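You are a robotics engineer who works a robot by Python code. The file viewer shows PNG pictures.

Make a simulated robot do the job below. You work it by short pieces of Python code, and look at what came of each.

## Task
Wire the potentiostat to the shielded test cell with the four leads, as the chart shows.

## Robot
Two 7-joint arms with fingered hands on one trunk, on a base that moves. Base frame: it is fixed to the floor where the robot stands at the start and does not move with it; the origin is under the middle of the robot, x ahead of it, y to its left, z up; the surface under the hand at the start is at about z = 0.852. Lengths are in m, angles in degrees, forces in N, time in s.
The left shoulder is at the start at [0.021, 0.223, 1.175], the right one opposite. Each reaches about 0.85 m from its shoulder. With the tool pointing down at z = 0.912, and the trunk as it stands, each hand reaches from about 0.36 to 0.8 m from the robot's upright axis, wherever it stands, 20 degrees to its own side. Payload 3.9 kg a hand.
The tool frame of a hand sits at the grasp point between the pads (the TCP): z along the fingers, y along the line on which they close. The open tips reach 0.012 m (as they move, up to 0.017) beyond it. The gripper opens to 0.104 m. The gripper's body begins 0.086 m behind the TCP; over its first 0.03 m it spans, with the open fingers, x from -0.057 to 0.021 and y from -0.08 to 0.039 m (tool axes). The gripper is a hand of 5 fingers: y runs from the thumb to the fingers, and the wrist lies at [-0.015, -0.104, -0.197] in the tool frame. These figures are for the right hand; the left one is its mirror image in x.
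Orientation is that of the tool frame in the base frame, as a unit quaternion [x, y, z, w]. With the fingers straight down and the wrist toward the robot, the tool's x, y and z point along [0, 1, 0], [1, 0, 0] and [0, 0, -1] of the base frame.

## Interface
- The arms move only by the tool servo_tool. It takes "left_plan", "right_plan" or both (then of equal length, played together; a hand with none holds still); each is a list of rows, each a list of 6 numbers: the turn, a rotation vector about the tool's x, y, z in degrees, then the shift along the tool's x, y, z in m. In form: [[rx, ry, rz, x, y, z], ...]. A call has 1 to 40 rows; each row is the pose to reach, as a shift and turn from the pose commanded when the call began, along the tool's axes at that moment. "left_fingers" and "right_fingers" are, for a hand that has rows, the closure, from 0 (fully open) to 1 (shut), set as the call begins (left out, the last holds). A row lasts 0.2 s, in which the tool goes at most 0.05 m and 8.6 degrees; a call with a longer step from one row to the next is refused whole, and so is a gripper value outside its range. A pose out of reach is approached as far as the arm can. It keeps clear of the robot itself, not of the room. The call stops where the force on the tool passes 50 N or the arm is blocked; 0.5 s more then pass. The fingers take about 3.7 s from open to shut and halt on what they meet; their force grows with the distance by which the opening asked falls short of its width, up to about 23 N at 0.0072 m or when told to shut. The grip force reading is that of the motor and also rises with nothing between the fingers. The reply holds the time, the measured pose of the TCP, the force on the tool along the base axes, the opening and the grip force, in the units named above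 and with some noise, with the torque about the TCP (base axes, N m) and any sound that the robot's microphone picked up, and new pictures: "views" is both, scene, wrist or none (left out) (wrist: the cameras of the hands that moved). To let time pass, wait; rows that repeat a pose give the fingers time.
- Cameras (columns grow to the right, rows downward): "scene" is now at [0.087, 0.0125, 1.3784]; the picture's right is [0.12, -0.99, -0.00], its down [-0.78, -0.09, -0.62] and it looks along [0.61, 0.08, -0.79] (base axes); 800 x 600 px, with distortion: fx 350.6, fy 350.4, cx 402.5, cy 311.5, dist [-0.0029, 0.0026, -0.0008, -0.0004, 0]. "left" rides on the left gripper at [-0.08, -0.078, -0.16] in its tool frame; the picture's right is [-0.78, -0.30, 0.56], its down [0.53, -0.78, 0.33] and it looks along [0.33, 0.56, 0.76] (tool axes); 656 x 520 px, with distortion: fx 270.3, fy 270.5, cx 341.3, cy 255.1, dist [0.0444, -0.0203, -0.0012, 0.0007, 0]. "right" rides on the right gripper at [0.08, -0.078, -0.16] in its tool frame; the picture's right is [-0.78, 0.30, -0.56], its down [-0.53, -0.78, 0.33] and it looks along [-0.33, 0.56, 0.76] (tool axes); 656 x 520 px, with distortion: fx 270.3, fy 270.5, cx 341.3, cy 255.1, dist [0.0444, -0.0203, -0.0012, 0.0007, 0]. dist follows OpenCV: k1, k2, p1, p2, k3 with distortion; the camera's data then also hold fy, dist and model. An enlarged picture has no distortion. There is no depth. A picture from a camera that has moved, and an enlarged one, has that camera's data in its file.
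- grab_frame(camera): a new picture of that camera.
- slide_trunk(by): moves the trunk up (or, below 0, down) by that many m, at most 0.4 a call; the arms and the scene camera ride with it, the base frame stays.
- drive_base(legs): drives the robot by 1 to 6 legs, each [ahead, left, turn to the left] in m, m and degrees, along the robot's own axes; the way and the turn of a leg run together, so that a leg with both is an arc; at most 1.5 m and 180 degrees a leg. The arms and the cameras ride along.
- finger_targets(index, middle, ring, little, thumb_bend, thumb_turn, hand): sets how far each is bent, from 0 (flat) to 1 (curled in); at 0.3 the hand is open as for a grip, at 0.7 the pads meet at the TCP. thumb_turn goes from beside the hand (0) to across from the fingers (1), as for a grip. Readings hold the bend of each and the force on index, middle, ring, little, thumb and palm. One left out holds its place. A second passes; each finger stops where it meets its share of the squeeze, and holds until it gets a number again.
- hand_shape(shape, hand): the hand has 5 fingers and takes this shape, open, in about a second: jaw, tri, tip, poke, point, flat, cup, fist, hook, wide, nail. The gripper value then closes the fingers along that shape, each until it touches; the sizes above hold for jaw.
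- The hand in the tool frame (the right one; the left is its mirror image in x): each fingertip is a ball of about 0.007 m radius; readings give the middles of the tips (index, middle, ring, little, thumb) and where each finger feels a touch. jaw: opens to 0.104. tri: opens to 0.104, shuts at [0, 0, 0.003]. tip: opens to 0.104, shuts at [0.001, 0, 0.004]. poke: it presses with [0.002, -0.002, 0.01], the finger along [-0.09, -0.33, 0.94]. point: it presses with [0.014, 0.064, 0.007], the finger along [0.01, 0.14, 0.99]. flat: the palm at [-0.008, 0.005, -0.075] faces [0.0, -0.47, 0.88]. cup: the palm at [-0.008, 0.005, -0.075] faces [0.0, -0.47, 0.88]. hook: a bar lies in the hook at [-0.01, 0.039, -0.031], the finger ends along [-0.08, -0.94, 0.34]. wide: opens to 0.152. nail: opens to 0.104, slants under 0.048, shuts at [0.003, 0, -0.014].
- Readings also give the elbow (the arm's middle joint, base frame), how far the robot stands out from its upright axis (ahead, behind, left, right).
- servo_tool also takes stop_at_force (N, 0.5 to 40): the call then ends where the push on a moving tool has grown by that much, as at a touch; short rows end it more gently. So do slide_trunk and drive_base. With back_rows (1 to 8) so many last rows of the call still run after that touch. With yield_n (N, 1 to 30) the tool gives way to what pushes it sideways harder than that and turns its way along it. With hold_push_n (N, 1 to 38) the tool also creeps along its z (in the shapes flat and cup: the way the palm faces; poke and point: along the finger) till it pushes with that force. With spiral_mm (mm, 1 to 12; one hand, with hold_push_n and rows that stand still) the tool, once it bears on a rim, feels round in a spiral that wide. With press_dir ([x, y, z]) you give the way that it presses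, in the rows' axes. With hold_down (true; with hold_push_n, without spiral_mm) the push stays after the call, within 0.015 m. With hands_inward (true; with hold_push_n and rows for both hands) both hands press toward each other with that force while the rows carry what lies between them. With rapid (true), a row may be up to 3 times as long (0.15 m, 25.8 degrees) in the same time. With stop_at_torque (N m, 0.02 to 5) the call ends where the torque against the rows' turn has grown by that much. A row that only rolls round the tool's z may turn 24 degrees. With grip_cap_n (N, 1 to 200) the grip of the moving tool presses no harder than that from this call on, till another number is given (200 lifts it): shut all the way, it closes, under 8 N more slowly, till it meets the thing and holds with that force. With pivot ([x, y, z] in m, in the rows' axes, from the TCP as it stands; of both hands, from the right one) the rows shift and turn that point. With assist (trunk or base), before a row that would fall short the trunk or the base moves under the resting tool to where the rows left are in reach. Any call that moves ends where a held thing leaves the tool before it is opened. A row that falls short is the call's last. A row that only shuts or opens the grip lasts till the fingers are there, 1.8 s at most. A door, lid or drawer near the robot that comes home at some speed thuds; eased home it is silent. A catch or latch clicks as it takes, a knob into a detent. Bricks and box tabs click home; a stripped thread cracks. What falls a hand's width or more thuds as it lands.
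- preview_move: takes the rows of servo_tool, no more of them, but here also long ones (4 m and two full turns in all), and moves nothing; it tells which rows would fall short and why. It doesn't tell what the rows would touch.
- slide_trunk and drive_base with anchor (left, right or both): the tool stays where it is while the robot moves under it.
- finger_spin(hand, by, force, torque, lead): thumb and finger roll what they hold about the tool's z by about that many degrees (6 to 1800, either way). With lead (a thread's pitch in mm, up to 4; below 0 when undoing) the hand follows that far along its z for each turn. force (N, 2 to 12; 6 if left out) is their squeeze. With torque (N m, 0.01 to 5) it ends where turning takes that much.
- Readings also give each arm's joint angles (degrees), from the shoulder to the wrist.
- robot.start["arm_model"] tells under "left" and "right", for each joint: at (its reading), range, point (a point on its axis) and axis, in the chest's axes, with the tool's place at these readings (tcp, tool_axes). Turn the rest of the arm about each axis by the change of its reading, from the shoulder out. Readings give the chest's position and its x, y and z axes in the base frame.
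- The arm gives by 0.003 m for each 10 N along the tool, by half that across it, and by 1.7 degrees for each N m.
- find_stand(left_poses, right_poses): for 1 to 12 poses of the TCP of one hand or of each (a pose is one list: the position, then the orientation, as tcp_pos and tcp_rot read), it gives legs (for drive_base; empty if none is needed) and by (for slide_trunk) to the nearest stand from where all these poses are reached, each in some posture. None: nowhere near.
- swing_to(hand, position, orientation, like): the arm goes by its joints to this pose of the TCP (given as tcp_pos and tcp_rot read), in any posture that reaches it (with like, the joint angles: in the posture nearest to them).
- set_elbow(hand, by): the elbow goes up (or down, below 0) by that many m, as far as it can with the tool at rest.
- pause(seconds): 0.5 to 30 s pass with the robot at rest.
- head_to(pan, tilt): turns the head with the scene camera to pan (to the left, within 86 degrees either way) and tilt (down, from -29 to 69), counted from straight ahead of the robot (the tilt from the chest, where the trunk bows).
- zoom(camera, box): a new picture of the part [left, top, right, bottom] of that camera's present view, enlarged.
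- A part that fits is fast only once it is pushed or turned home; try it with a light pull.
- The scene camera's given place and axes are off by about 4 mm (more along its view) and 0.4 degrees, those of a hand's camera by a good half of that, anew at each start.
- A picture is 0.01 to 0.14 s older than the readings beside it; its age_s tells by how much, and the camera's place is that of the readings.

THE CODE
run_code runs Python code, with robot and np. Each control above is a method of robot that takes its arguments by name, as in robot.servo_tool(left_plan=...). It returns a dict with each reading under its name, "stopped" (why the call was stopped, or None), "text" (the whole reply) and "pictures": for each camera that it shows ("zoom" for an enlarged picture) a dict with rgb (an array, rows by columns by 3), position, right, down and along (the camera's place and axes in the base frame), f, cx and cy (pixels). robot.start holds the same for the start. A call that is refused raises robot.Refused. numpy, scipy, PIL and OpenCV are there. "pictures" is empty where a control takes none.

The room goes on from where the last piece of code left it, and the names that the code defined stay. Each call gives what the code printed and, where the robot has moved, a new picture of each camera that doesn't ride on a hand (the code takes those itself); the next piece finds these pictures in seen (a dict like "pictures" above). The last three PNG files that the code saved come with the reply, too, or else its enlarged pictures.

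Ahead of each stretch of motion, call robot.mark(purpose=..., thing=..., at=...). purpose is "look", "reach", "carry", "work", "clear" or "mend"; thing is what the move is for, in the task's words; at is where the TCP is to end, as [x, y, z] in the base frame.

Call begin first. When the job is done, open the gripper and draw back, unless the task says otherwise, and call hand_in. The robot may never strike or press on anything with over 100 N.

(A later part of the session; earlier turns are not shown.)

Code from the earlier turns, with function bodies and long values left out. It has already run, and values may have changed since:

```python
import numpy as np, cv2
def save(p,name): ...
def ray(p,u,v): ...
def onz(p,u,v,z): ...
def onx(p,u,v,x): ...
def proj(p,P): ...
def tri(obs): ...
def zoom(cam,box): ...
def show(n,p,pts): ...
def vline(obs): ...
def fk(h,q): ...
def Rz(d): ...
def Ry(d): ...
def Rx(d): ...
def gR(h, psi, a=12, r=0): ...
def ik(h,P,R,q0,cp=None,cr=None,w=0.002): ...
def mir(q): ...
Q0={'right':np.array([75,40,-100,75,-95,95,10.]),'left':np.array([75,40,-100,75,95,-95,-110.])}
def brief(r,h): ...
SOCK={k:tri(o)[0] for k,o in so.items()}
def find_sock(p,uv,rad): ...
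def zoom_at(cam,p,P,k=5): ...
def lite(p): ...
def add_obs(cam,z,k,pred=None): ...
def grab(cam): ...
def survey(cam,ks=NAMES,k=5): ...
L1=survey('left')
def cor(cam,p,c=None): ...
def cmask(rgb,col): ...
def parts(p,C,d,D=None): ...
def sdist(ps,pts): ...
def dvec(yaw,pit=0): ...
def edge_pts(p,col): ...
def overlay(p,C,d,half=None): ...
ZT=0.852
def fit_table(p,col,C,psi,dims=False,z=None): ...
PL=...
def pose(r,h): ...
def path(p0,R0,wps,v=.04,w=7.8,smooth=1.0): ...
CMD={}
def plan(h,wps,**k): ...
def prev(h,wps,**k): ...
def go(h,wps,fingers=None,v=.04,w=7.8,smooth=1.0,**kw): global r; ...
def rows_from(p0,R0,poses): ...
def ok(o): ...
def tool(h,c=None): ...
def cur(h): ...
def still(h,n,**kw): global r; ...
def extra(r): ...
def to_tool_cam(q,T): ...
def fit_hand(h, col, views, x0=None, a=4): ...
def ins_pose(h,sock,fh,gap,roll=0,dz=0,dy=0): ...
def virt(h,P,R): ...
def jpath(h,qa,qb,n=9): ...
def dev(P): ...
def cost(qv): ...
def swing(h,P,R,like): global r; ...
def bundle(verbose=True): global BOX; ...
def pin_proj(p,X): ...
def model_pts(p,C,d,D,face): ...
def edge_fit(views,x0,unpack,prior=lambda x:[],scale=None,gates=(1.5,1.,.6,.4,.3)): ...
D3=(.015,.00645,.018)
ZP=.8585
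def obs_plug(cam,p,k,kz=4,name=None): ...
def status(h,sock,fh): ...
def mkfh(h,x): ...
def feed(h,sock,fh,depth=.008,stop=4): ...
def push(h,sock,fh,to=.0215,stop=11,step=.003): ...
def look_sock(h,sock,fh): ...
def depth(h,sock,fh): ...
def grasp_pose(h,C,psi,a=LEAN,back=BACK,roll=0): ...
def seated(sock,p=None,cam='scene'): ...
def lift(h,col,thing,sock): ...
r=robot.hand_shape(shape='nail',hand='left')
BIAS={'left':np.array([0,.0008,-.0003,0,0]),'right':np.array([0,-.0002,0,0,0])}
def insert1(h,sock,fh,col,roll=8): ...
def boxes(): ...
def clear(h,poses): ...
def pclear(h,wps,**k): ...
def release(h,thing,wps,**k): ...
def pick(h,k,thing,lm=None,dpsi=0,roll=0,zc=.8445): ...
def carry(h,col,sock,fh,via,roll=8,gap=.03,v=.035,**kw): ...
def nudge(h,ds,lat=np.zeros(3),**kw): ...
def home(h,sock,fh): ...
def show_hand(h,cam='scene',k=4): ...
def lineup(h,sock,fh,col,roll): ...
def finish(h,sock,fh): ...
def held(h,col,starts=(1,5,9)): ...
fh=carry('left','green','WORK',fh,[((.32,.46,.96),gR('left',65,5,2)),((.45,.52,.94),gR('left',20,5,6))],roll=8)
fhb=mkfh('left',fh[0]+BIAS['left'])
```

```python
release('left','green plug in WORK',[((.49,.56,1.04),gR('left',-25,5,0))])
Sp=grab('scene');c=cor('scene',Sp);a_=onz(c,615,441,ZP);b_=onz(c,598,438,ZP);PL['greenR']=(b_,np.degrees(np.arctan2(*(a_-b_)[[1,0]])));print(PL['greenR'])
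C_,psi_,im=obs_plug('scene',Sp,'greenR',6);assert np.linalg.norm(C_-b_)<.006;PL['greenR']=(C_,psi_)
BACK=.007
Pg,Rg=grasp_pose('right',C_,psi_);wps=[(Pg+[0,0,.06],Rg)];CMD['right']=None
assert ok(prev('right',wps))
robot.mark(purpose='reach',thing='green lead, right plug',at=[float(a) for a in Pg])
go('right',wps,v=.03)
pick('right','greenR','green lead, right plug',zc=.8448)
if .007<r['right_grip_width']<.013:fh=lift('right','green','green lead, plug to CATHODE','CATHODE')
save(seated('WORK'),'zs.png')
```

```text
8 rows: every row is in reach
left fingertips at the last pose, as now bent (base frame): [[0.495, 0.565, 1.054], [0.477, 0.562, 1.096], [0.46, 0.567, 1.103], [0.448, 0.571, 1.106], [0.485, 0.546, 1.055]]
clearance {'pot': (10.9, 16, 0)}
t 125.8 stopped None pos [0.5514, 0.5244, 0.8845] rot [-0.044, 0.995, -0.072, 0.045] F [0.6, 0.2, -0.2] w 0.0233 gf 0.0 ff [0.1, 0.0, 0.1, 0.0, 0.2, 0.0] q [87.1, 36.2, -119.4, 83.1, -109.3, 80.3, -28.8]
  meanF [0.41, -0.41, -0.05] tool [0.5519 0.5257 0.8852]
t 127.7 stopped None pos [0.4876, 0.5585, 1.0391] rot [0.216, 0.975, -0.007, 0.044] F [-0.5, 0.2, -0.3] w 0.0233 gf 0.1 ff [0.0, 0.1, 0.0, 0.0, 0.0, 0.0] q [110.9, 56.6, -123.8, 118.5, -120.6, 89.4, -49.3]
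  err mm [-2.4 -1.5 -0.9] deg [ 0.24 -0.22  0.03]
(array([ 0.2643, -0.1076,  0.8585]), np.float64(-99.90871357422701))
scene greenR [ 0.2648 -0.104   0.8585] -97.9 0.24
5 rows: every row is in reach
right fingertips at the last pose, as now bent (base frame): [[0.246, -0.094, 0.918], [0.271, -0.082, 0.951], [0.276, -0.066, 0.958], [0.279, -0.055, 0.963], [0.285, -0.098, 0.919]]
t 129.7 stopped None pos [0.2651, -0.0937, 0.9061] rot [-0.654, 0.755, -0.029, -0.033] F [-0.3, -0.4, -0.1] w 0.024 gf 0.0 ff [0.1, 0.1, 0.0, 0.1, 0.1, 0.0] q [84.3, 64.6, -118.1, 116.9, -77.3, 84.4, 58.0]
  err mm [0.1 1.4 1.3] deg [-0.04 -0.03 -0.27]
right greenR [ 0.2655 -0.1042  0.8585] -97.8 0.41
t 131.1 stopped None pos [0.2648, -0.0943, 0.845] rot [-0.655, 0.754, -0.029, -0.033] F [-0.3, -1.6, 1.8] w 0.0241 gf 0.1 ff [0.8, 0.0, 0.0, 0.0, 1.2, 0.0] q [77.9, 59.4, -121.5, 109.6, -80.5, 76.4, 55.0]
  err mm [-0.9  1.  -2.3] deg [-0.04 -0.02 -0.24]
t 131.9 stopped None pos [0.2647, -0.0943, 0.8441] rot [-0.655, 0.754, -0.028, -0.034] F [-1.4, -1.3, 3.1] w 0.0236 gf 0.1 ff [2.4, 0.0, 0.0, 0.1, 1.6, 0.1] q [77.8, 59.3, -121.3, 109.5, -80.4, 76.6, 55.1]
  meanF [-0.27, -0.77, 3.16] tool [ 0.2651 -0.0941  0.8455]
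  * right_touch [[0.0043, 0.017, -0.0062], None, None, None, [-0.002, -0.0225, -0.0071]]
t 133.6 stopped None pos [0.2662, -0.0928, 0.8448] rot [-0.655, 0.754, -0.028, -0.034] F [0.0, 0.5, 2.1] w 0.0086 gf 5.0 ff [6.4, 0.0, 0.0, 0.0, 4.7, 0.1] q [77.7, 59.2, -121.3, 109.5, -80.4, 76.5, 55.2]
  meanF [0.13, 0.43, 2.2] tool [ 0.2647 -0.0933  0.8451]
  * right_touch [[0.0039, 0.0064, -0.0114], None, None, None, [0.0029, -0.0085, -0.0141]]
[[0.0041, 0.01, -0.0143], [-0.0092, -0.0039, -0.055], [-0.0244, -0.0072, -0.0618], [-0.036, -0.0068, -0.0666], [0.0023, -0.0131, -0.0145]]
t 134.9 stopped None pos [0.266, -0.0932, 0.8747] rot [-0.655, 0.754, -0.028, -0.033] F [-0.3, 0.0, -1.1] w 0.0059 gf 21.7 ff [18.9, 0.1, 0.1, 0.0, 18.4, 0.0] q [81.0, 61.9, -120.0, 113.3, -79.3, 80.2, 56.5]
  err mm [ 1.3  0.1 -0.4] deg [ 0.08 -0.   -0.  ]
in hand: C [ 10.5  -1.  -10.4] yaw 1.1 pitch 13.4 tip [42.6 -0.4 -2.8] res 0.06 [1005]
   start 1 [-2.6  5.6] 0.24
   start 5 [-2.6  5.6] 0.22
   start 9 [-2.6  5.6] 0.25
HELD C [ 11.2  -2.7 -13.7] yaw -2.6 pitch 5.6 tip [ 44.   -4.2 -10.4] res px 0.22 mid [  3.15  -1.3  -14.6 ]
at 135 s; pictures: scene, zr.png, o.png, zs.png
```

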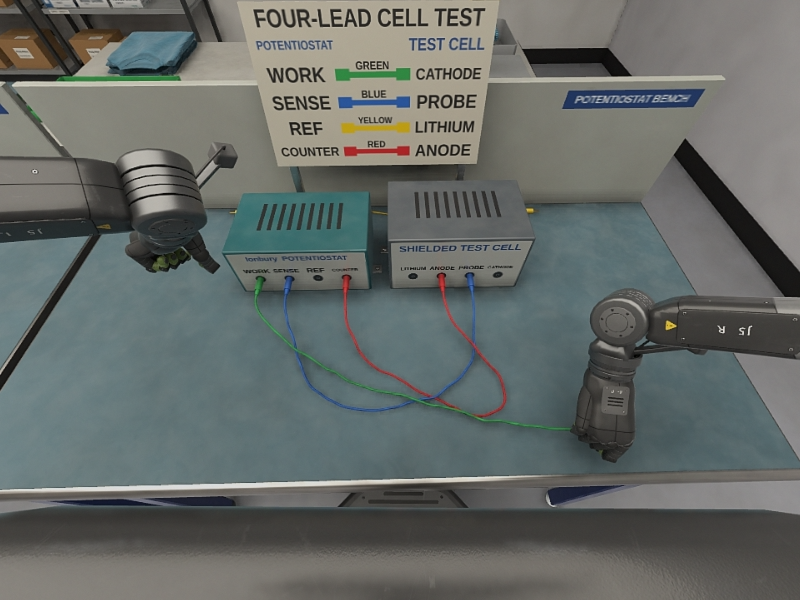

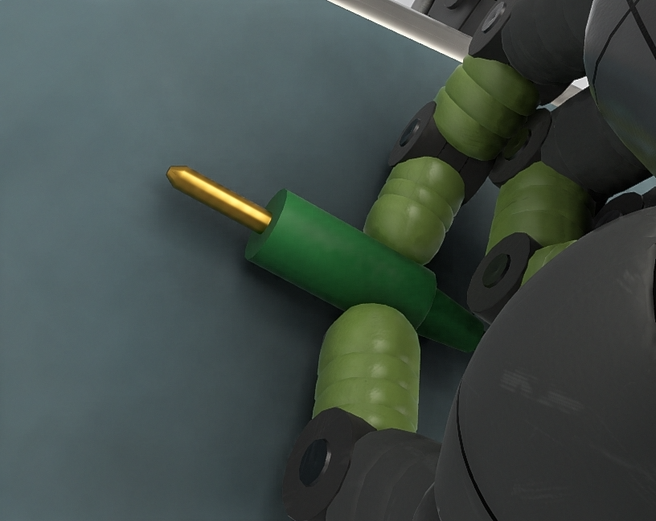

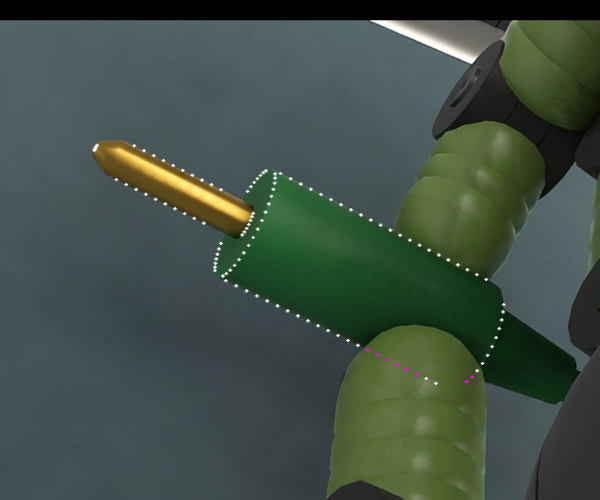

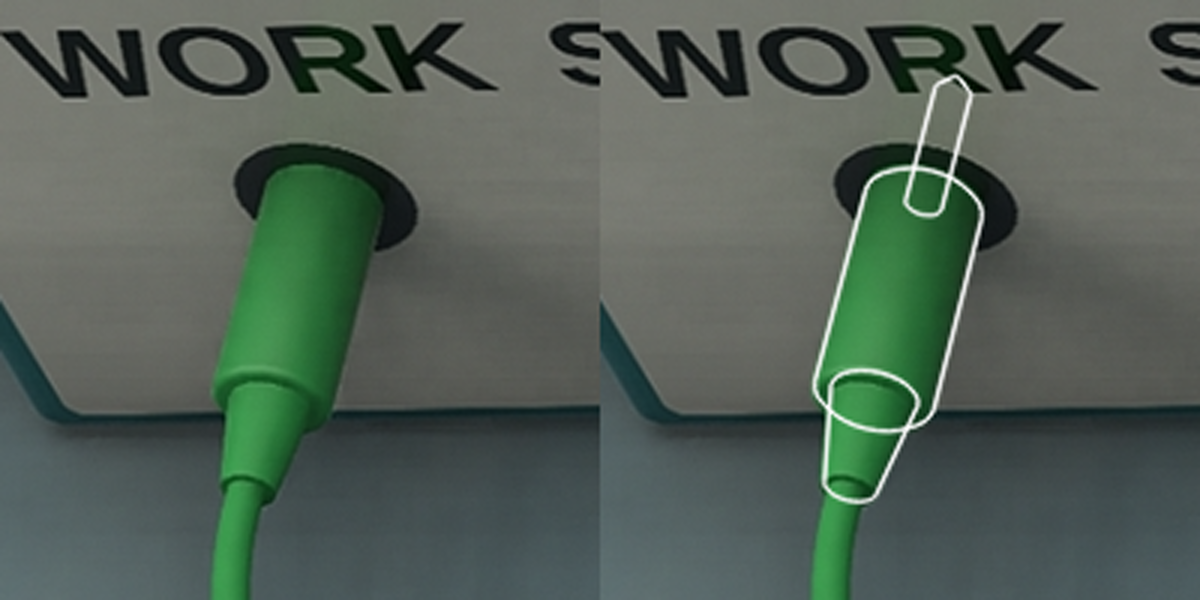

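```python
fh=carry('right','green','CATHODE',fh,[((.335,-.04,.935),gR('right',-66,5,3)),((.45,.012,.93),gR('right',-22,5,7))],roll=8)
```

```text
15 rows: every row is in reach
right fingertips at the last pose, as now bent (base frame): [[0.521, 0.012, 0.894], [0.505, 0.017, 0.938], [0.487, 0.02, 0.943], [0.475, 0.02, 0.947], [0.519, 0.033, 0.898]]
clearance {'cell': (30.1, 10, 14)}
t 139.1 stopped None pos [0.5179, 0.0227, 0.8808] rot [0.996, -0.009, 0.047, -0.072] F [0.0, 0.0, 0.5] w 0.0059 gf 22.2 ff [18.9, 0.0, 0.1, 0.0, 18.4, 0.0] q [86.9, 26.3, -120.0, 90.8, -108.7, 84.1, -15.8]
  err mm [-0.3 -0.4 -1. ] deg [ 0.18 -0.09  0.19]
[0.0043, 0.0096, -0.0138] [0.002, -0.0122, -0.0154] [[0.0031, 0.0047, -0.0132], None, None, None, [0.002, -0.0077, -0.0132]] None
in hand: C [ 10.4  -1.4 -11.2] yaw -0.3 pitch 10.5 tip [42.9 -1.6 -5.2] res 0.08 [1053]
   start 1 [-2.7  5.5] 0.27
   start 5 [-2.7  5.5] 0.29
   start 9 [-2.7  5.5] 0.32
HELD C [ 11.1  -2.5 -13.2] yaw -2.7 pitch 5.5 tip [ 43.9  -4.1 -10.1] res px 0.27 mid [  3.15  -1.3  -14.6 ]
TIP in -30.2  left -0.9  up -1.1 mm; yaw 0.2 pitch 0.2
at 139 s; pictures: scene, o.png, zs.png
```

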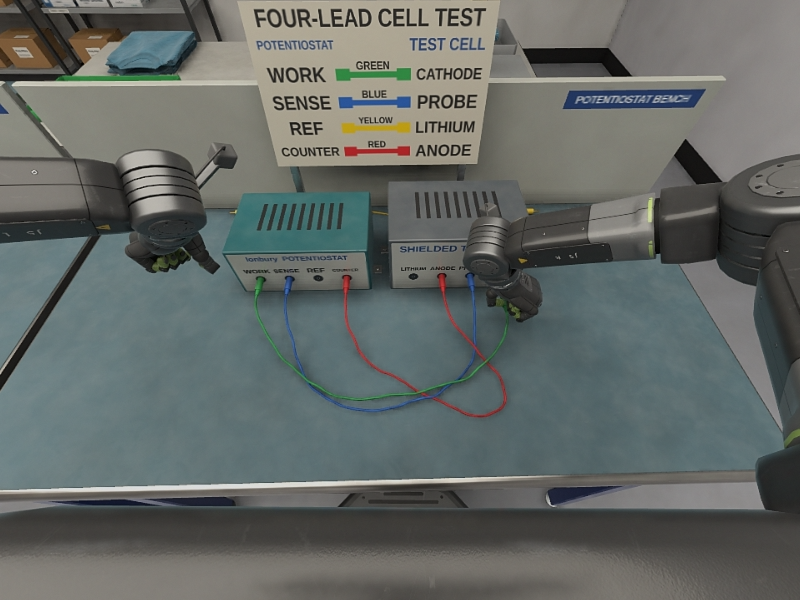

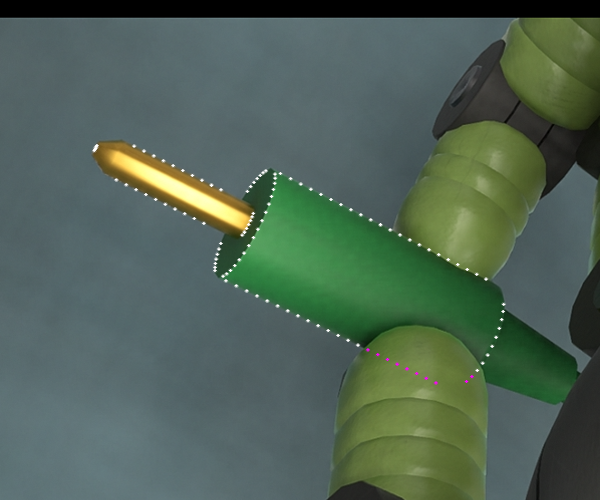

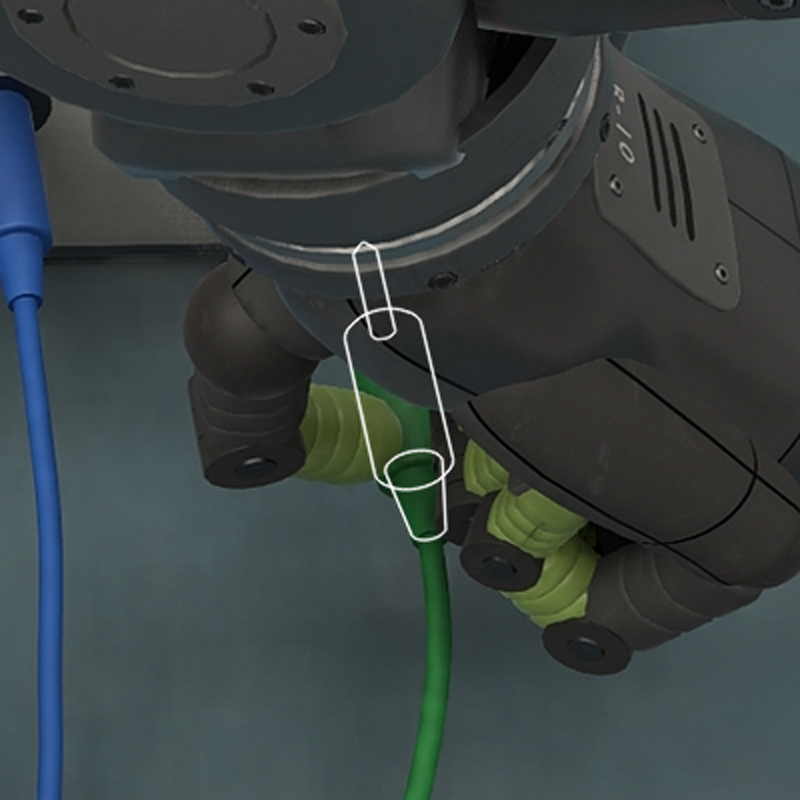

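```python
BIAS['right']=np.array([0,0,.0002,0,0])
fhb=mkfh('right',fh[0]+BIAS['right'])
lineup('right','CATHODE',fhb,'green',8)
good=finish('right','CATHODE',fhb)
Lp=grab('left');save(Lp,'l.png')
Zy=cor('left',zoom_at('left',Lp,[.825,.65,.8585],4));save(Zy,'y.png')
```

```text
home clearance {'cell': (7.5, 16, 0)}
t 140.2 stopped None pos [0.5432, 0.0239, 0.8816] rot [0.996, -0.01, 0.046, -0.071] F [-0.5, -0.5, -0.5] w 0.0059 gf 21.8 ff [18.9, 0.1, 0.0, 0.0, 18.4, 0.0] q [87.5, 23.6, -120.5, 84.2, -106.2, 82.8, -20.2]
  err mm [-0.1 -0.1 -0.9] deg [ 0.07 -0.12  0.21]
  true tip mm [-3.8  0.  -0.6]
[0.0043, 0.0096, -0.0138] [0.002, -0.0122, -0.0154]
TIP in -3.8  left 0.0  up -0.6 mm; yaw 0.1 pitch 0.2
t 141.8 stopped None pos [0.5536, 0.026, 0.8815] rot [0.996, -0.011, 0.045, -0.071] F [-3.4, -1.0, -0.3] w 0.0051 gf 21.8 ff [19.8, 0.0, 0.1, 0.1, 18.5, 0.1] q [87.2, 22.5, -120.1, 81.1, -105.7, 82.6, -22.1]
  meanF None tool [0.5552 0.0247 0.8811]
  * right_touch [[0.0041, 0.0053, -0.0126], None, None, None, [0.0038, -0.0081, -0.0138]]
TIP in 6.9  left 0.4  up -1.3 mm; yaw 0.2 pitch 0.2
  true tip mm [ 7.5  0.7 -1.6]
TIP in 6.9  left 0.4  up -1.3 mm; yaw 0.2 pitch 0.2
  true tip mm [ 7.5  0.7 -1.6]
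t 143.3 stopped None pos [0.5667, 0.0258, 0.8834] rot [0.997, -0.013, 0.044, -0.07] F [-12.8, -2.4, 1.1] w 0.0053 gf 22.3 ff [20.4, 0.0, 0.0, 0.0, 18.8, 0.0] q [86.7, 21.0, -119.5, 76.7, -104.8, 82.4, -25.1]
  meanF None tool [0.5678 0.0254 0.8834]
  * right_touch [[0.0043, 0.0053, -0.0132], None, None, None, [0.0024, -0.0079, -0.0139]]
  * heard snap
[0.0043, 0.0086, -0.0145] [0.0018, -0.0117, -0.0153] [0.03, -0.16, -0.1]
  true tip mm [19.4  0.7  1.2]
t 144.4 stopped None pos [0.5645, 0.0267, 0.8833] rot [0.996, -0.01, 0.046, -0.071] F [2.0, -0.1, 1.5] w 0.0057 gf 21.8 ff [21.5, 0.0, 0.0, 0.0, 20.6, 0.1] q [87.0, 21.7, -119.6, 78.5, -105.3, 82.5, -24.0]
  meanF None tool [0.5658 0.0261 0.8827]
  * right_touch [[0.0036, 0.0053, -0.0127], None, None, None, [0.004, -0.0079, -0.014]]
[0.0047, 0.0081, -0.0134] [0.0044, -0.0127, -0.0157] [0.01, -0.01, 0.08]
  true tip mm [18.9  2.6  0.6]
HOLDS True
at 144 s; pictures: scene, zs.png, l.png, y.png
```

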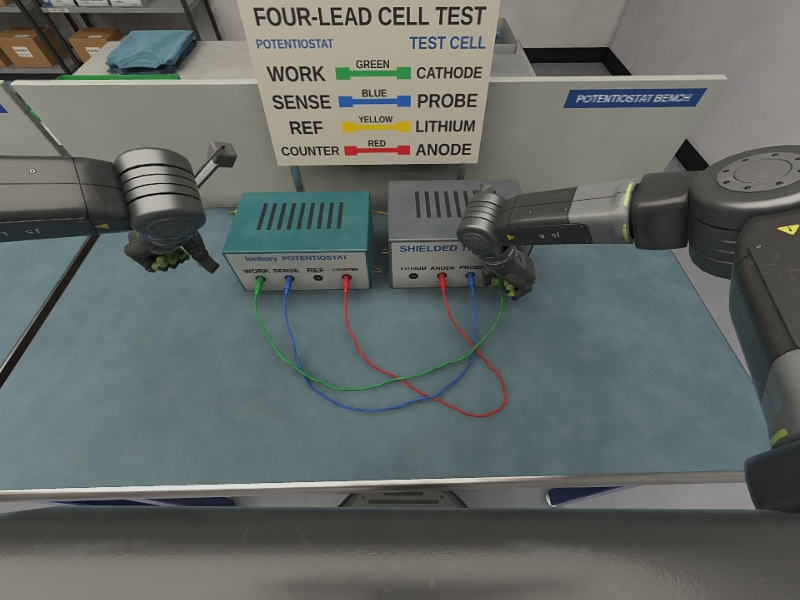

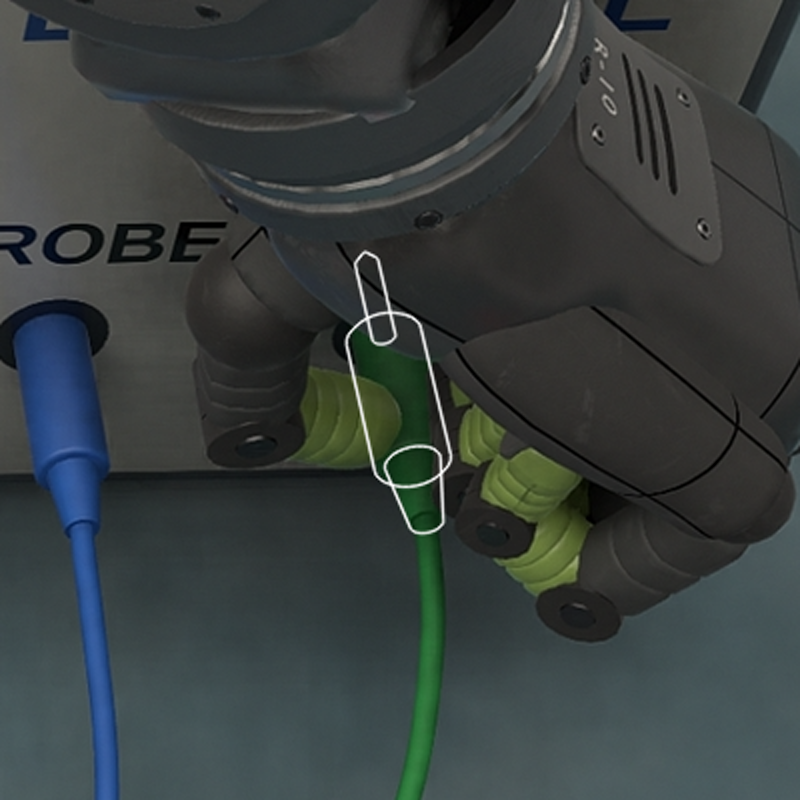

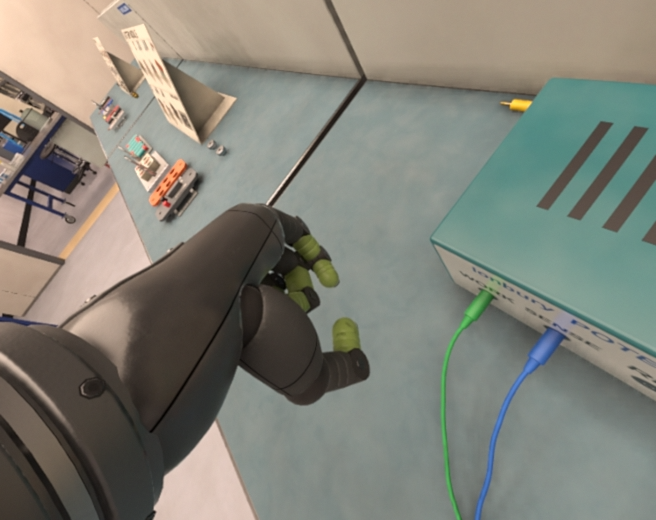

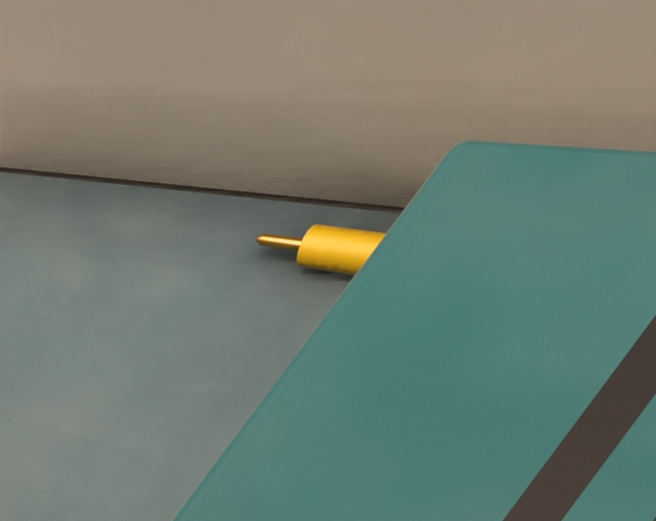

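```python
release('right','green plug in CATHODE',[((.40,.02,1.0),gR('right',-55,5,0))])
save(seated('CATHODE'),'zs.png')
print('tip',onz(Zy,257,240,ZP),'front',onz(Zy,305,245.5,ZP),'wall',onz(Zy,0,170,ZT),onz(Zy,400,209,ZT),onz(Zy,0,167,ZT),onz(Zy,400,206,ZT))
c=cor('left',L1);print('L1',onz(c,377,184,ZP),onz(c,388,177,ZP),onz(c,408,162,.854))
c=cor('left',Lp);print('seam',onz(c,366,81,ZT),onz(c,273,203,ZT),'things',onz(c,222,150,ZT),onz(c,235,99,ZT),onz(c,190,200,ZT))
Rp=grab('right');save(Rp,'r.png')
c=cor('right',Rp);im=Rp['rgb'].copy()
for x_ in(0,.05,.1,.15,.2):
    uv=proj(c,[[x_,.224,z_] for z_ in np.arange(.7,1.21,.05)]);cv2.polylines(im,[uv.astype(np.int32)],False,(255,255,0),1)
cv2.polylines(im,[proj(c,[[x_,.224,.85] for x_ in np.arange(-.1,.21,.05)]).astype(np.int32)],False,(255,0,0),1);save(im,'r.png')
CH=np.array([-.031,0,1.2695])
TT=[('rake','left',(.785,.645,.863),gR('left',-88,8,0),[75,20,-100,40,-130,40,-130.]),('pickY','left',(.765,.645,.845),gR('left',-85,8,0),[75,20,-100,40,-130,40,-130.]),
('pull','left',(.2,1.13,1.1),gR('left',-30,8,0),[60,90,-100,70,-130,80,-90.]),
('set','left',(.27,.40,.845),gR('left',80,8,0),Q0['left']),('pick1','right',(.27,.40,.845),gR('right',-100,5,0),Q0['right']),('set','left',(.29,.47,.845),gR('left',90,8,0),Q0['left']),('pick1','right',(.29,.47,.845),gR('right',-90,5,0),Q0['right']),
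('LITH','right',(.56,.205,.883),gR('right',2,5,3),Q0['right']),('REF','left',(.555,.405,.883),gR('left',2,5,3),Q0['left']),('pick2','left',(.5,.76,.845),gR('left',60,5,0),Q0['left']),('pick2','left',(.55,.78,.845),gR('left',-20,5,0),Q0['left'])]
for bx,by,hd in[(.07,.42,-15),(.07,.40,-10),(.06,.46,-18)]:
    cp=np.array([bx,by,0])+Rz(hd)@CH;print(bx,by,hd)
    for n,h,P,R,q0 in TT:
        q,e,m,el=ik(h,P,R,np.array(q0),cp,Rz(hd));print('  ',n,h,q.round(0),'err %.3f margin %.0f'%(e,m),el.round(2))
```

```text
12 rows: every row is in reach
right fingertips at the last pose, as now bent (base frame): [[0.393, 0.013, 1.015], [0.392, 0.032, 1.059], [0.385, 0.048, 1.064], [0.379, 0.059, 1.068], [0.41, 0.025, 1.016]]
clearance {'cell': (10.7, 16, 0)}
t 145.9 stopped None pos [0.5638, 0.0253, 0.8818] rot [0.996, -0.011, 0.045, -0.071] F [-0.3, 0.9, 0.6] w 0.0242 gf 0.0 ff [0.0, 0.0, 0.1, 0.0, 0.0, 0.0] q [86.9, 21.7, -119.7, 78.5, -105.3, 82.5, -23.9]
  meanF [1.0, 0.01, 0.47] tool [0.5638 0.0255 0.8835]
t 148.6 stopped None pos [0.3989, 0.0197, 0.9997] rot [0.887, -0.46, 0.039, 0.018] F [0.0, -0.3, -0.5] w 0.0241 gf 0.0 ff [0.0, 0.0, 0.0, 0.0, 0.1, 0.0] q [98.6, 30.8, -115.3, 103.0, -70.2, 101.2, 35.1]
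  err mm [-1.1 -0.3 -0.3] deg [ 0.2  -0.14  0.19]
tip [0.8257 0.6791 0.8585] front [0.8264 0.6622 0.8585] wall [0.8468 0.8089 0.852 ] [0.8523 0.6456 0.852 ] [0.8483 0.8101 0.852 ] [0.8535 0.6463 0.852 ]
L1 [0.8298 0.6745 0.8585] [0.8255 0.641  0.8585] [0.8286 0.5801 0.854 ]
seam [0.8385 0.9838 0.852 ] [0.508  0.9784 0.852 ] things [0.5345 1.3468 0.852 ] [0.6973 1.5101 0.852 ] [0.362  1.3076 0.852 ]
0.07 0.42 -15
   rake left [  70.   43.  -95.   51. -107.   30. -140.] err 0.000 margin 32 [0.42 0.77 1.18]
   pickY left [  69.   45. -100.   57. -117.   29. -124.] err 0.000 margin 47 [0.41 0.78 1.18]
   pull left [  44.  147. -103.   98.  -46.   15. -172.] err 0.095 margin 0 [0.01 0.87 1.46]
   set left [ 56.  17. -95. 100. -87.  89.  91.] err 0.000 margin 26 [0.41 0.63 1.09]
   pick1 right [ 54.   4. -92.  89. -90.  95.  85.] err 0.000 margin 20 [0.28 0.13 1.07]
   set left [ 57.  32. -95. 108. -87.  83.  92.] err 0.000 margin 32 [0.41 0.72 1.11]
   pick1 right [  59.  -13. -100.   72.  -84.   94.   75.] err 0.000 margin 10 [0.3  0.22 1.1 ]
   LITH right [  76.    7. -104.   67. -123.   94.  -38.] err 0.000 margin 21 [0.32 0.1  1.19]
   REF left [  80.    9. -110.   70. -102.   99.   -6.] err 0.000 margin 16 [0.45 0.58 1.21]
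   pick2 left [  70.   58. -104.   83.  -94.   95.   14.] err 0.000 margin 20 [0.38 0.84 1.2 ]
   pick2 left [  86.   65. -130.  103. -137.   73.  -32.] err 0.000 margin 17 [0.36 0.87 1.25]
0.07 0.4 -10
   rake left [  71.   35.  -97.   40.  -96.   29. -154.] err 0.000 margin 18 [0.41 0.74 1.18]
   pickY left [  68.   38.  -94.   48. -111.   30. -138.] err 0.000 margin 34 [0.39 0.76 1.17]
   pull left [  61.  147.  -94.   98.  -73.   31. -158.] err 0.000 margin 0 [-0.08  0.85  1.4 ]
   set left [ 57.  16. -96. 100. -88.  91.  88.] err 0.000 margin 24 [0.39 0.64 1.09]
   pick1 right [  60.    4. -100.   90.  -83.   85.   88.] err 0.000 margin 27 [0.32 0.12 1.1 ]
   set left [ 58.  31. -96. 107. -86.  86.  89.] err 0.000 margin 29 [0.39 0.72 1.11]
   pick1 right [  61.  -12. -101.   72.  -81.   90.   78.] err 0.000 margin 11 [0.32 0.22 1.11]
   LITH right [  80.   10. -110.   72. -117.   92.  -31.] err 0.000 margin 23 [0.35 0.08 1.2 ]
   REF left [  80.    5. -112.   68. -102.   98.   -9.] err 0.000 margin 17 [0.44 0.57 1.21]
   pick2 left [  71.   52. -104.   78.  -95.   97.   10.] err 0.000 margin 18 [0.36 0.82 1.2 ]
   pick2 left [  73.   64. -112.   99. -140.   76.  -42.] err 0.000 margin 24 [0.32 0.87 1.22]
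0.06 0.46 -18
   rake left [  69.   43.  -93.   52. -114.   32. -132.] err 0.000 margin 40 [0.42 0.79 1.18]
   pickY left [  70.   45. -101.   58. -122.   31. -116.] err 0.000 margin 42 [0.42 0.8  1.18]
   pull left [   4.  144. -118.  110.  -94.  -36. -103.] err 0.000 margin 3 [0.18 0.87 1.52]
   set left [ 57.  13. -94.  93. -86.  89.  91.] err 0.000 margin 26 [0.41 0.63 1.09]
   pick1 right [  62.    6. -101.   90.  -82.   89.   79.] err 0.000 margin 26 [0.27 0.14 1.11]
   set left [ 58.  28. -94. 104. -85.  82.  94.] err 0.000 margin 33 [0.42 0.72 1.11]
   pick1 right [  62.  -10. -102.   74.  -82.   94.   71.] err 0.000 margin 13 [0.29 0.23 1.12]
   LITH right [  75.    7. -102.   62. -126.   91.  -45.] err 0.000 margin 24 [0.29 0.13 1.18]
   REF left [  81.    4. -114.   62.  -96.   97.   -8.] err 0.000 margin 18 [0.45 0.57 1.21]
   pick2 left [  70.   57. -104.   84.  -91.   95.   19.] err 0.000 margin 20 [0.39 0.86 1.2 ]
   pick2 left [  70.   67. -109.  104. -139.   82.  -34.] err 0.000 margin 25 [0.36 0.91 1.21]
at 149 s; pictures: scene, zs.png, r.png
```

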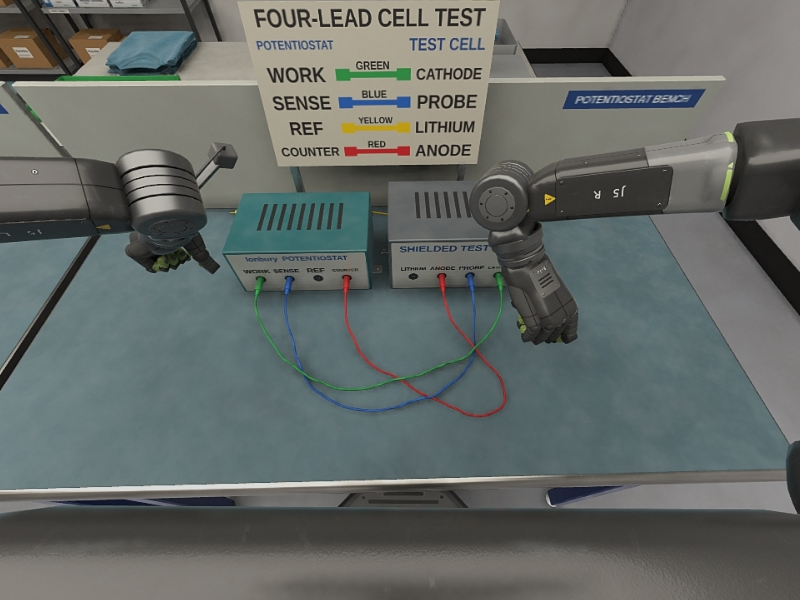

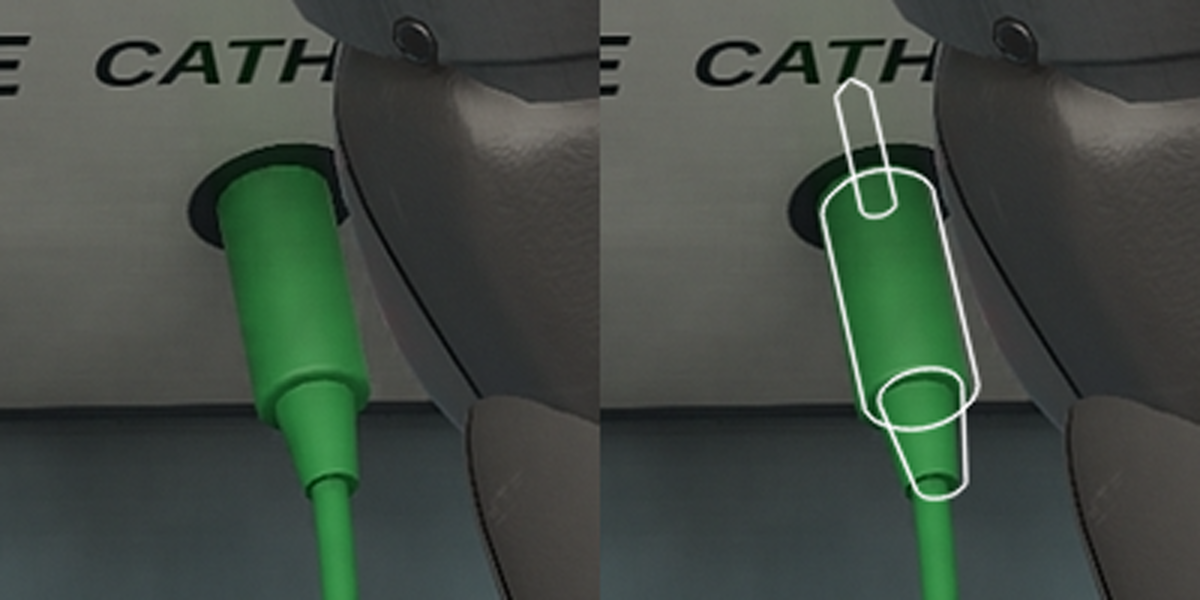

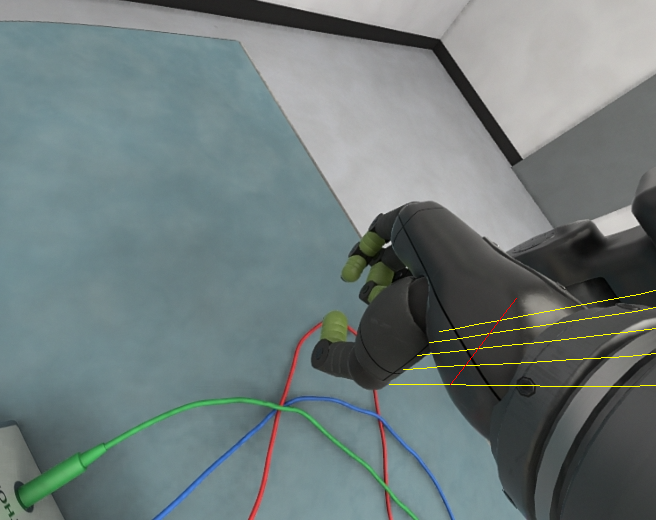

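```python
robot.mark(purpose='reach',thing='yellow lead, left plug',at=[.783,.64,.863])
r=robot.drive_base(legs=[[-0.004,0.2,-15]]);CMD['left']=CMD['right']=None
print(r['stopped'],r['robot x, y, heading'],r['chest position'],r['left_tcp_pos'],r['right_tcp_pos'])
r=robot.head_to(pan=28,tilt=52)
CP=np.array(r['chest position']);CR=np.array(r['chest axes']).T
Sp=grab('scene')
for k in('REF','LITHIUM'):
    z=zoom_at('scene',Sp,SOCK[k],5);u=proj(cor('scene',z),SOCK[k])[0];print(k,u,find_sock(z,u,z['f']*.025/((SOCK[k]-z['position'])@z['along'])))
Lp=grab('left');save(Lp,'l.png')
Zy=cor('left',zoom_at('left',Lp,[.825,.63,.8585],3));save(Zy,'y.png')
Zys=cor('scene',zoom_at('scene',Sp,[.825,.63,.8585],6));save(Zys,'ys.png')
```

```text
None [0.0752, 0.4263, -14.8] [0.0454, 0.4333, 1.2735] [0.5827, 0.6407, 1.0379] [0.3579, 0.1403, 1.0023]
REF [412.3675 293.0874] (415.49027252197266, 293.9040412902832, 29.078020095825195, 49.04524230957031)
LITHIUM [410.357 290.795] (413.04859924316406, 291.4506607055664, 28.686588287353516, 55.517311096191406)
at 152 s; pictures: scene, l.png, y.png, ys.png
```

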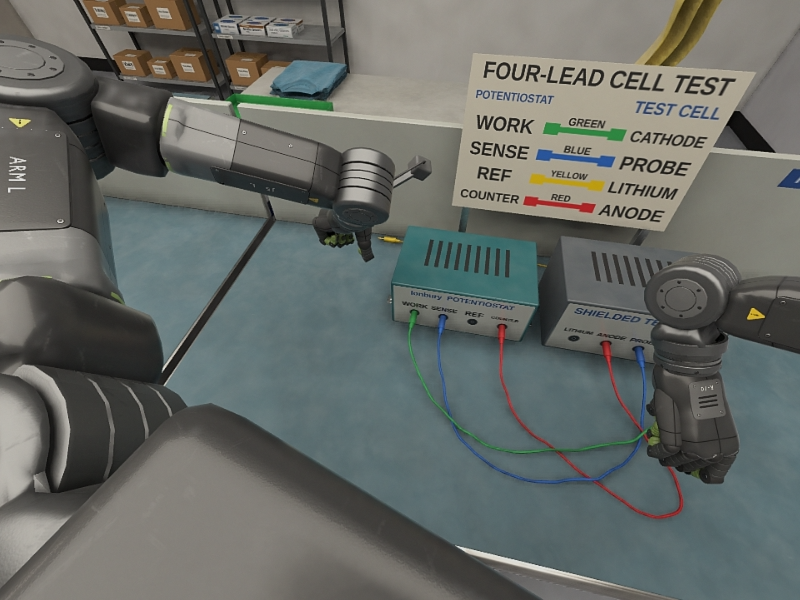

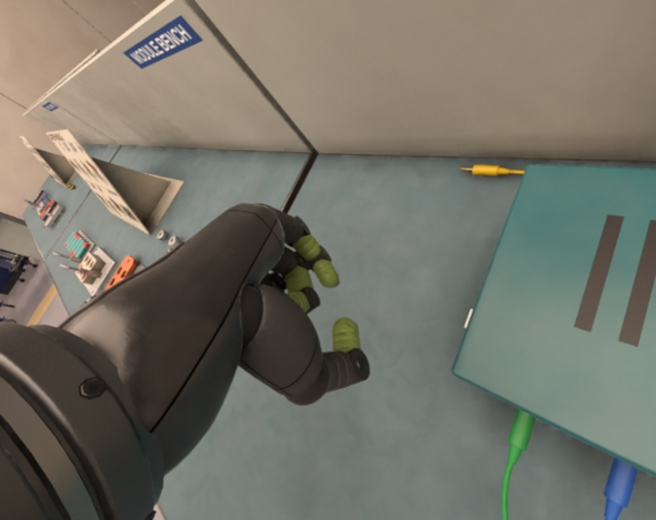

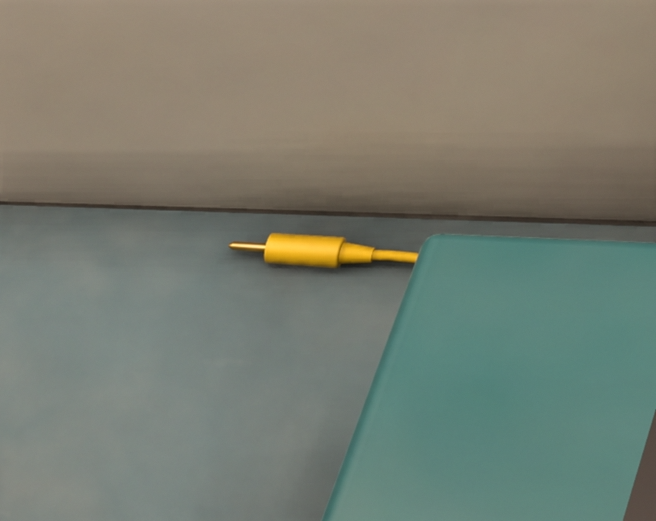

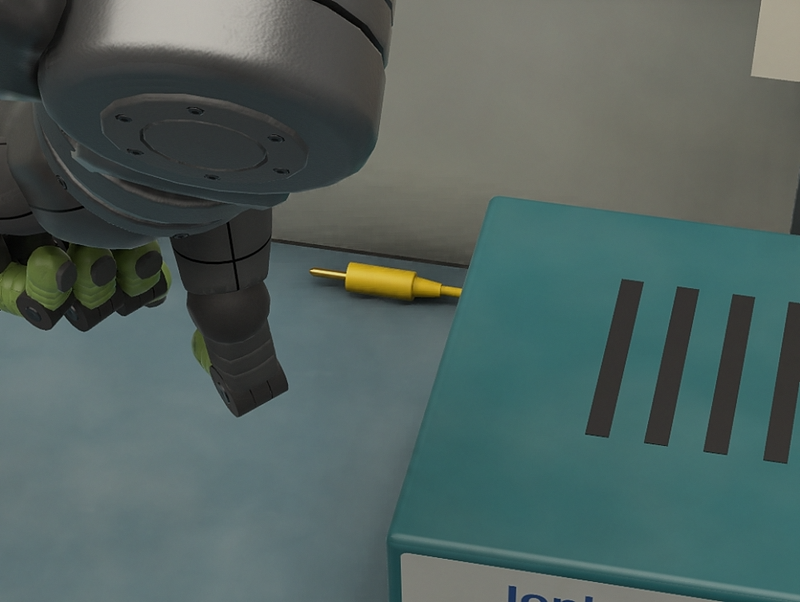

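```python
survey('scene',['REF','LITHIUM'])
PL['yellowL']=(np.array([.8265,.6465,ZP]),91)
obs_plug('left',Lp,'yellowL',5,'yellowL');obs_plug('scene',Sp,'yellowL',6,'yellowL');bundle()
C_,psi_,im=obs_plug('left',Lp,'yellowL',5);PL['yellowL']=(C_,psi_)
Zy=cor('left',zoom_at('left',Lp,[.825,.63,.8585],3))
col=Zy['rgb'][195:225,295:306].mean((1,2));print(col.round(0))
print('wall line',[onz(Zy,300,v,ZT) for v in(208,211,214)])
Rk=gR('left',-88.2,6,0);IT=np.array([-.0005,.0577,.0024])
Pk=np.array([C_[0]+.0135,C_[1]-.011,0])-Rk@IT;Pk[2]=.8635
wps=[((.69,.66,.985),gR('left',-68,6,0)),(Pk+[-.004,0,.035],Rk)]
assert ok(prev('left',wps,v=.021));pclear('left',wps,v=.021);print(clear('left',[(Pk,Rk)]))
robot.mark(purpose='reach',thing='yellow lead, left plug',at=[float(a) for a in Pk])
go('left',wps,v=.021,fingers=0);print(r['left_fingertips'])
Lp=grab('left');save(Lp,'l.png')
Zy=cor('left',zoom_at('left',Lp,[.835,.64,.875],3));save(Zy,'y.png')
Sp=grab('scene');Zys=cor('scene',zoom_at('scene',Sp,[.825,.63,.88],6));save(Zys,'ys.png')
```

```text
scene saw ['REF', 'LITHIUM']
left yellowL [0.8279 0.6446 0.8585] 91.1 0.26
scene yellowL [0.8269 0.6453 0.8585] 89.1 0.36
n 70 rms 0.71 max 2.91 plug z 0.8585
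scene [-3.4737  2.8052 -2.192 ] [-0.1796 -0.0679 -0.1877]
left [1.5356 0.6542 4.7458] [ 0.1894 -0.1691  0.123 ]
right [ 1.1233  2.0203 -4.3606] [-0.0881 -0.0882 -0.092 ]
[[0.5788 0.4363 0.8964 0.0298 0.0602]
 [0.5882 0.1156 0.8969 0.0303 0.0601]] 
sd [0.2741 0.2257 0.419  1.1968 0.0703 0.3571 0.2502 0.506  1.478  0.0852 0.2967]
left yellowL [0.828  0.6446 0.8585] 91.1 0.26
[107. 105. 104. 104. 101. 100.  99.  99.  98.  95.  93.  90.  88.  89.  87.  68.  55.  56.  56.  70.  93.  99. 101. 102. 101. 101. 101. 101. 100.  99.]
wall line [array([0.855 , 0.6562, 0.852 ]), array([0.8534, 0.6557, 0.852 ]), array([0.8517, 0.6551, 0.852 ])]
14 rows: every row is in reach
left fingertips at the last pose, as now bent (base frame): [[0.798, 0.633, 0.912], [0.775, 0.647, 0.946], [0.771, 0.663, 0.952], [0.77, 0.676, 0.957], [0.759, 0.632, 0.914]]
clearance {'pot': (36.7, 13, 13), 'wall': (12.3, 15, 13)}
{'pot': (32.0, 10, 0), 'wall': (8.3, 15, 0)}
t 155.9 stopped None pos [0.7776, 0.6324, 0.897] rot [0.693, 0.719, -0.037, 0.037] F [0.5, 0.1, -0.1] w 0.0989 gf 0.1 ff [0.1, 0.0, 0.0, 0.1, 0.0, 0.1] q [86.6, 43.1, -122.2, 61.7, -106.7, 27.5, -121.3]
  err mm [-2.2 -0.2 -1.5] deg [-0.    0.11  0.3 ]
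[[0.0004, 0.0576, 0.0025], [0.0092, -0.003, -0.0479], [0.0259, -0.0066, -0.0561], [0.0373, -0.0072, -0.0619], [-0.0006, -0.06, 0.001]]
at 156 s; pictures: scene, l.png, y.png, ys.png
```

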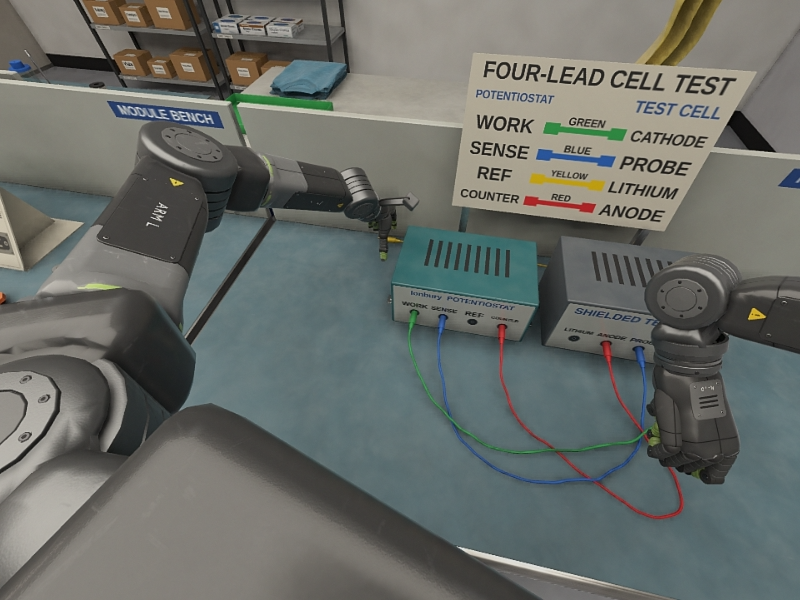

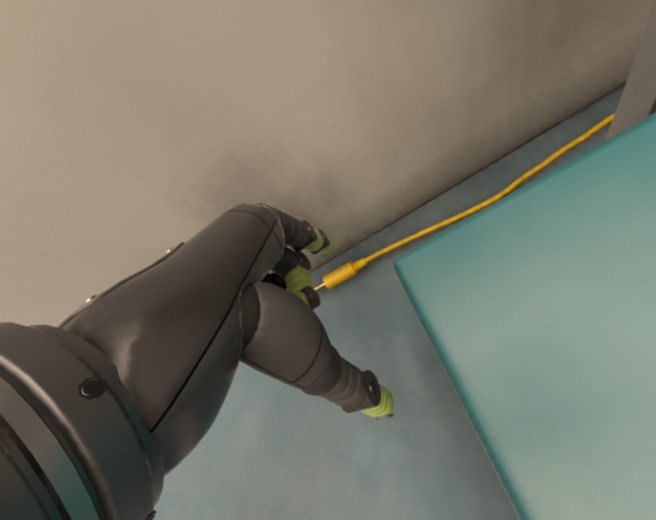

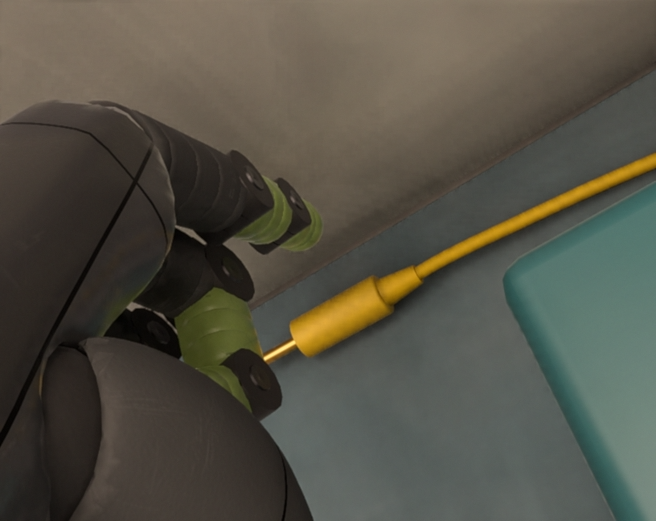

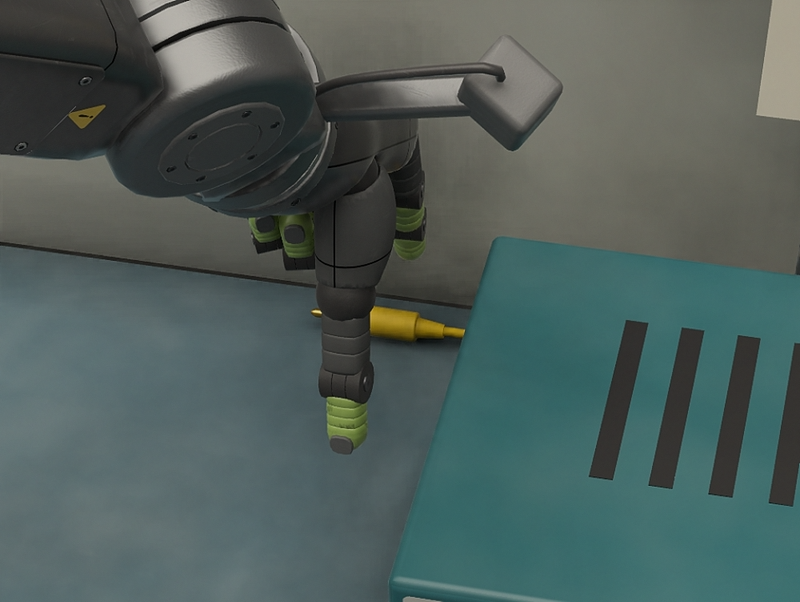

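```python
C_,psi_,im=obs_plug('left',Lp,'yellowL',4);print('wall',onz(Zy,400,222,ZT),onz(Zy,300,281,ZT))
Pk=np.array([C_[0]+.012,C_[1]-.008,0])-Rk@IT;Pk[2]=.8645;CMD['left']=None
go('left',[(Pk+[0,0,.016],Rk),(Pk,Rk)],v=.012,smooth=.4,stop_at_force=4)
if not r['stopped']:
    P2=Pk+[-.058,-.004,0]
    robot.mark(purpose='work',thing='yellow plug, slide it away from the wall',at=[float(a) for a in P2])
    assert pclear('left',[(P2,Rk)],v=.012)>3
    go('left',[(P2,Rk)],v=.012,smooth=.7)
Lp=grab('left');save(Lp,'l.png')
Zy=cor('left',zoom_at('left',Lp,[.77,.64,.86],3));save(Zy,'y.png')
Sp=grab('scene');Zys=cor('scene',zoom_at('scene',Sp,[.78,.63,.88],6));save(Zys,'ys.png')
```

```text
left yellowL [0.8265 0.6465 0.8585] 91.0 0.43
wall [0.8509 0.6204 0.852 ] [0.8499 0.6595 0.852 ]
t 157.7 stopped None pos [0.7825, 0.6378, 0.865] rot [0.696, 0.716, -0.038, 0.037] F [-0.6, 0.8, 0.3] w 0.0989 gf 0.1 ff [0.1, 0.1, 0.0, 0.0, 0.1, 0.0] q [81.4, 40.4, -121.3, 55.0, -103.3, 23.6, -125.7]
  err mm [1.7 0.4 0.5] deg [-0.08  0.16 -0.19]
clearance {'pot': (33.0, 10, 6), 'wall': (14.2, 15, 0)}
t 159.4 stopped None pos [0.7248, 0.6332, 0.8656] rot [0.696, 0.716, -0.037, 0.037] F [-0.1, 0.2, 0.2] w 0.0989 gf 0.0 ff [0.1, 0.0, 0.0, 0.0, 0.0, 0.0] q [82.1, 49.7, -118.8, 75.2, -128.9, 29.9, -102.9]
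  err mm [ 2.  -0.2  1.1] deg [-0.    0.08 -0.18]
at 159 s; pictures: scene, l.png, y.png, ys.png
```

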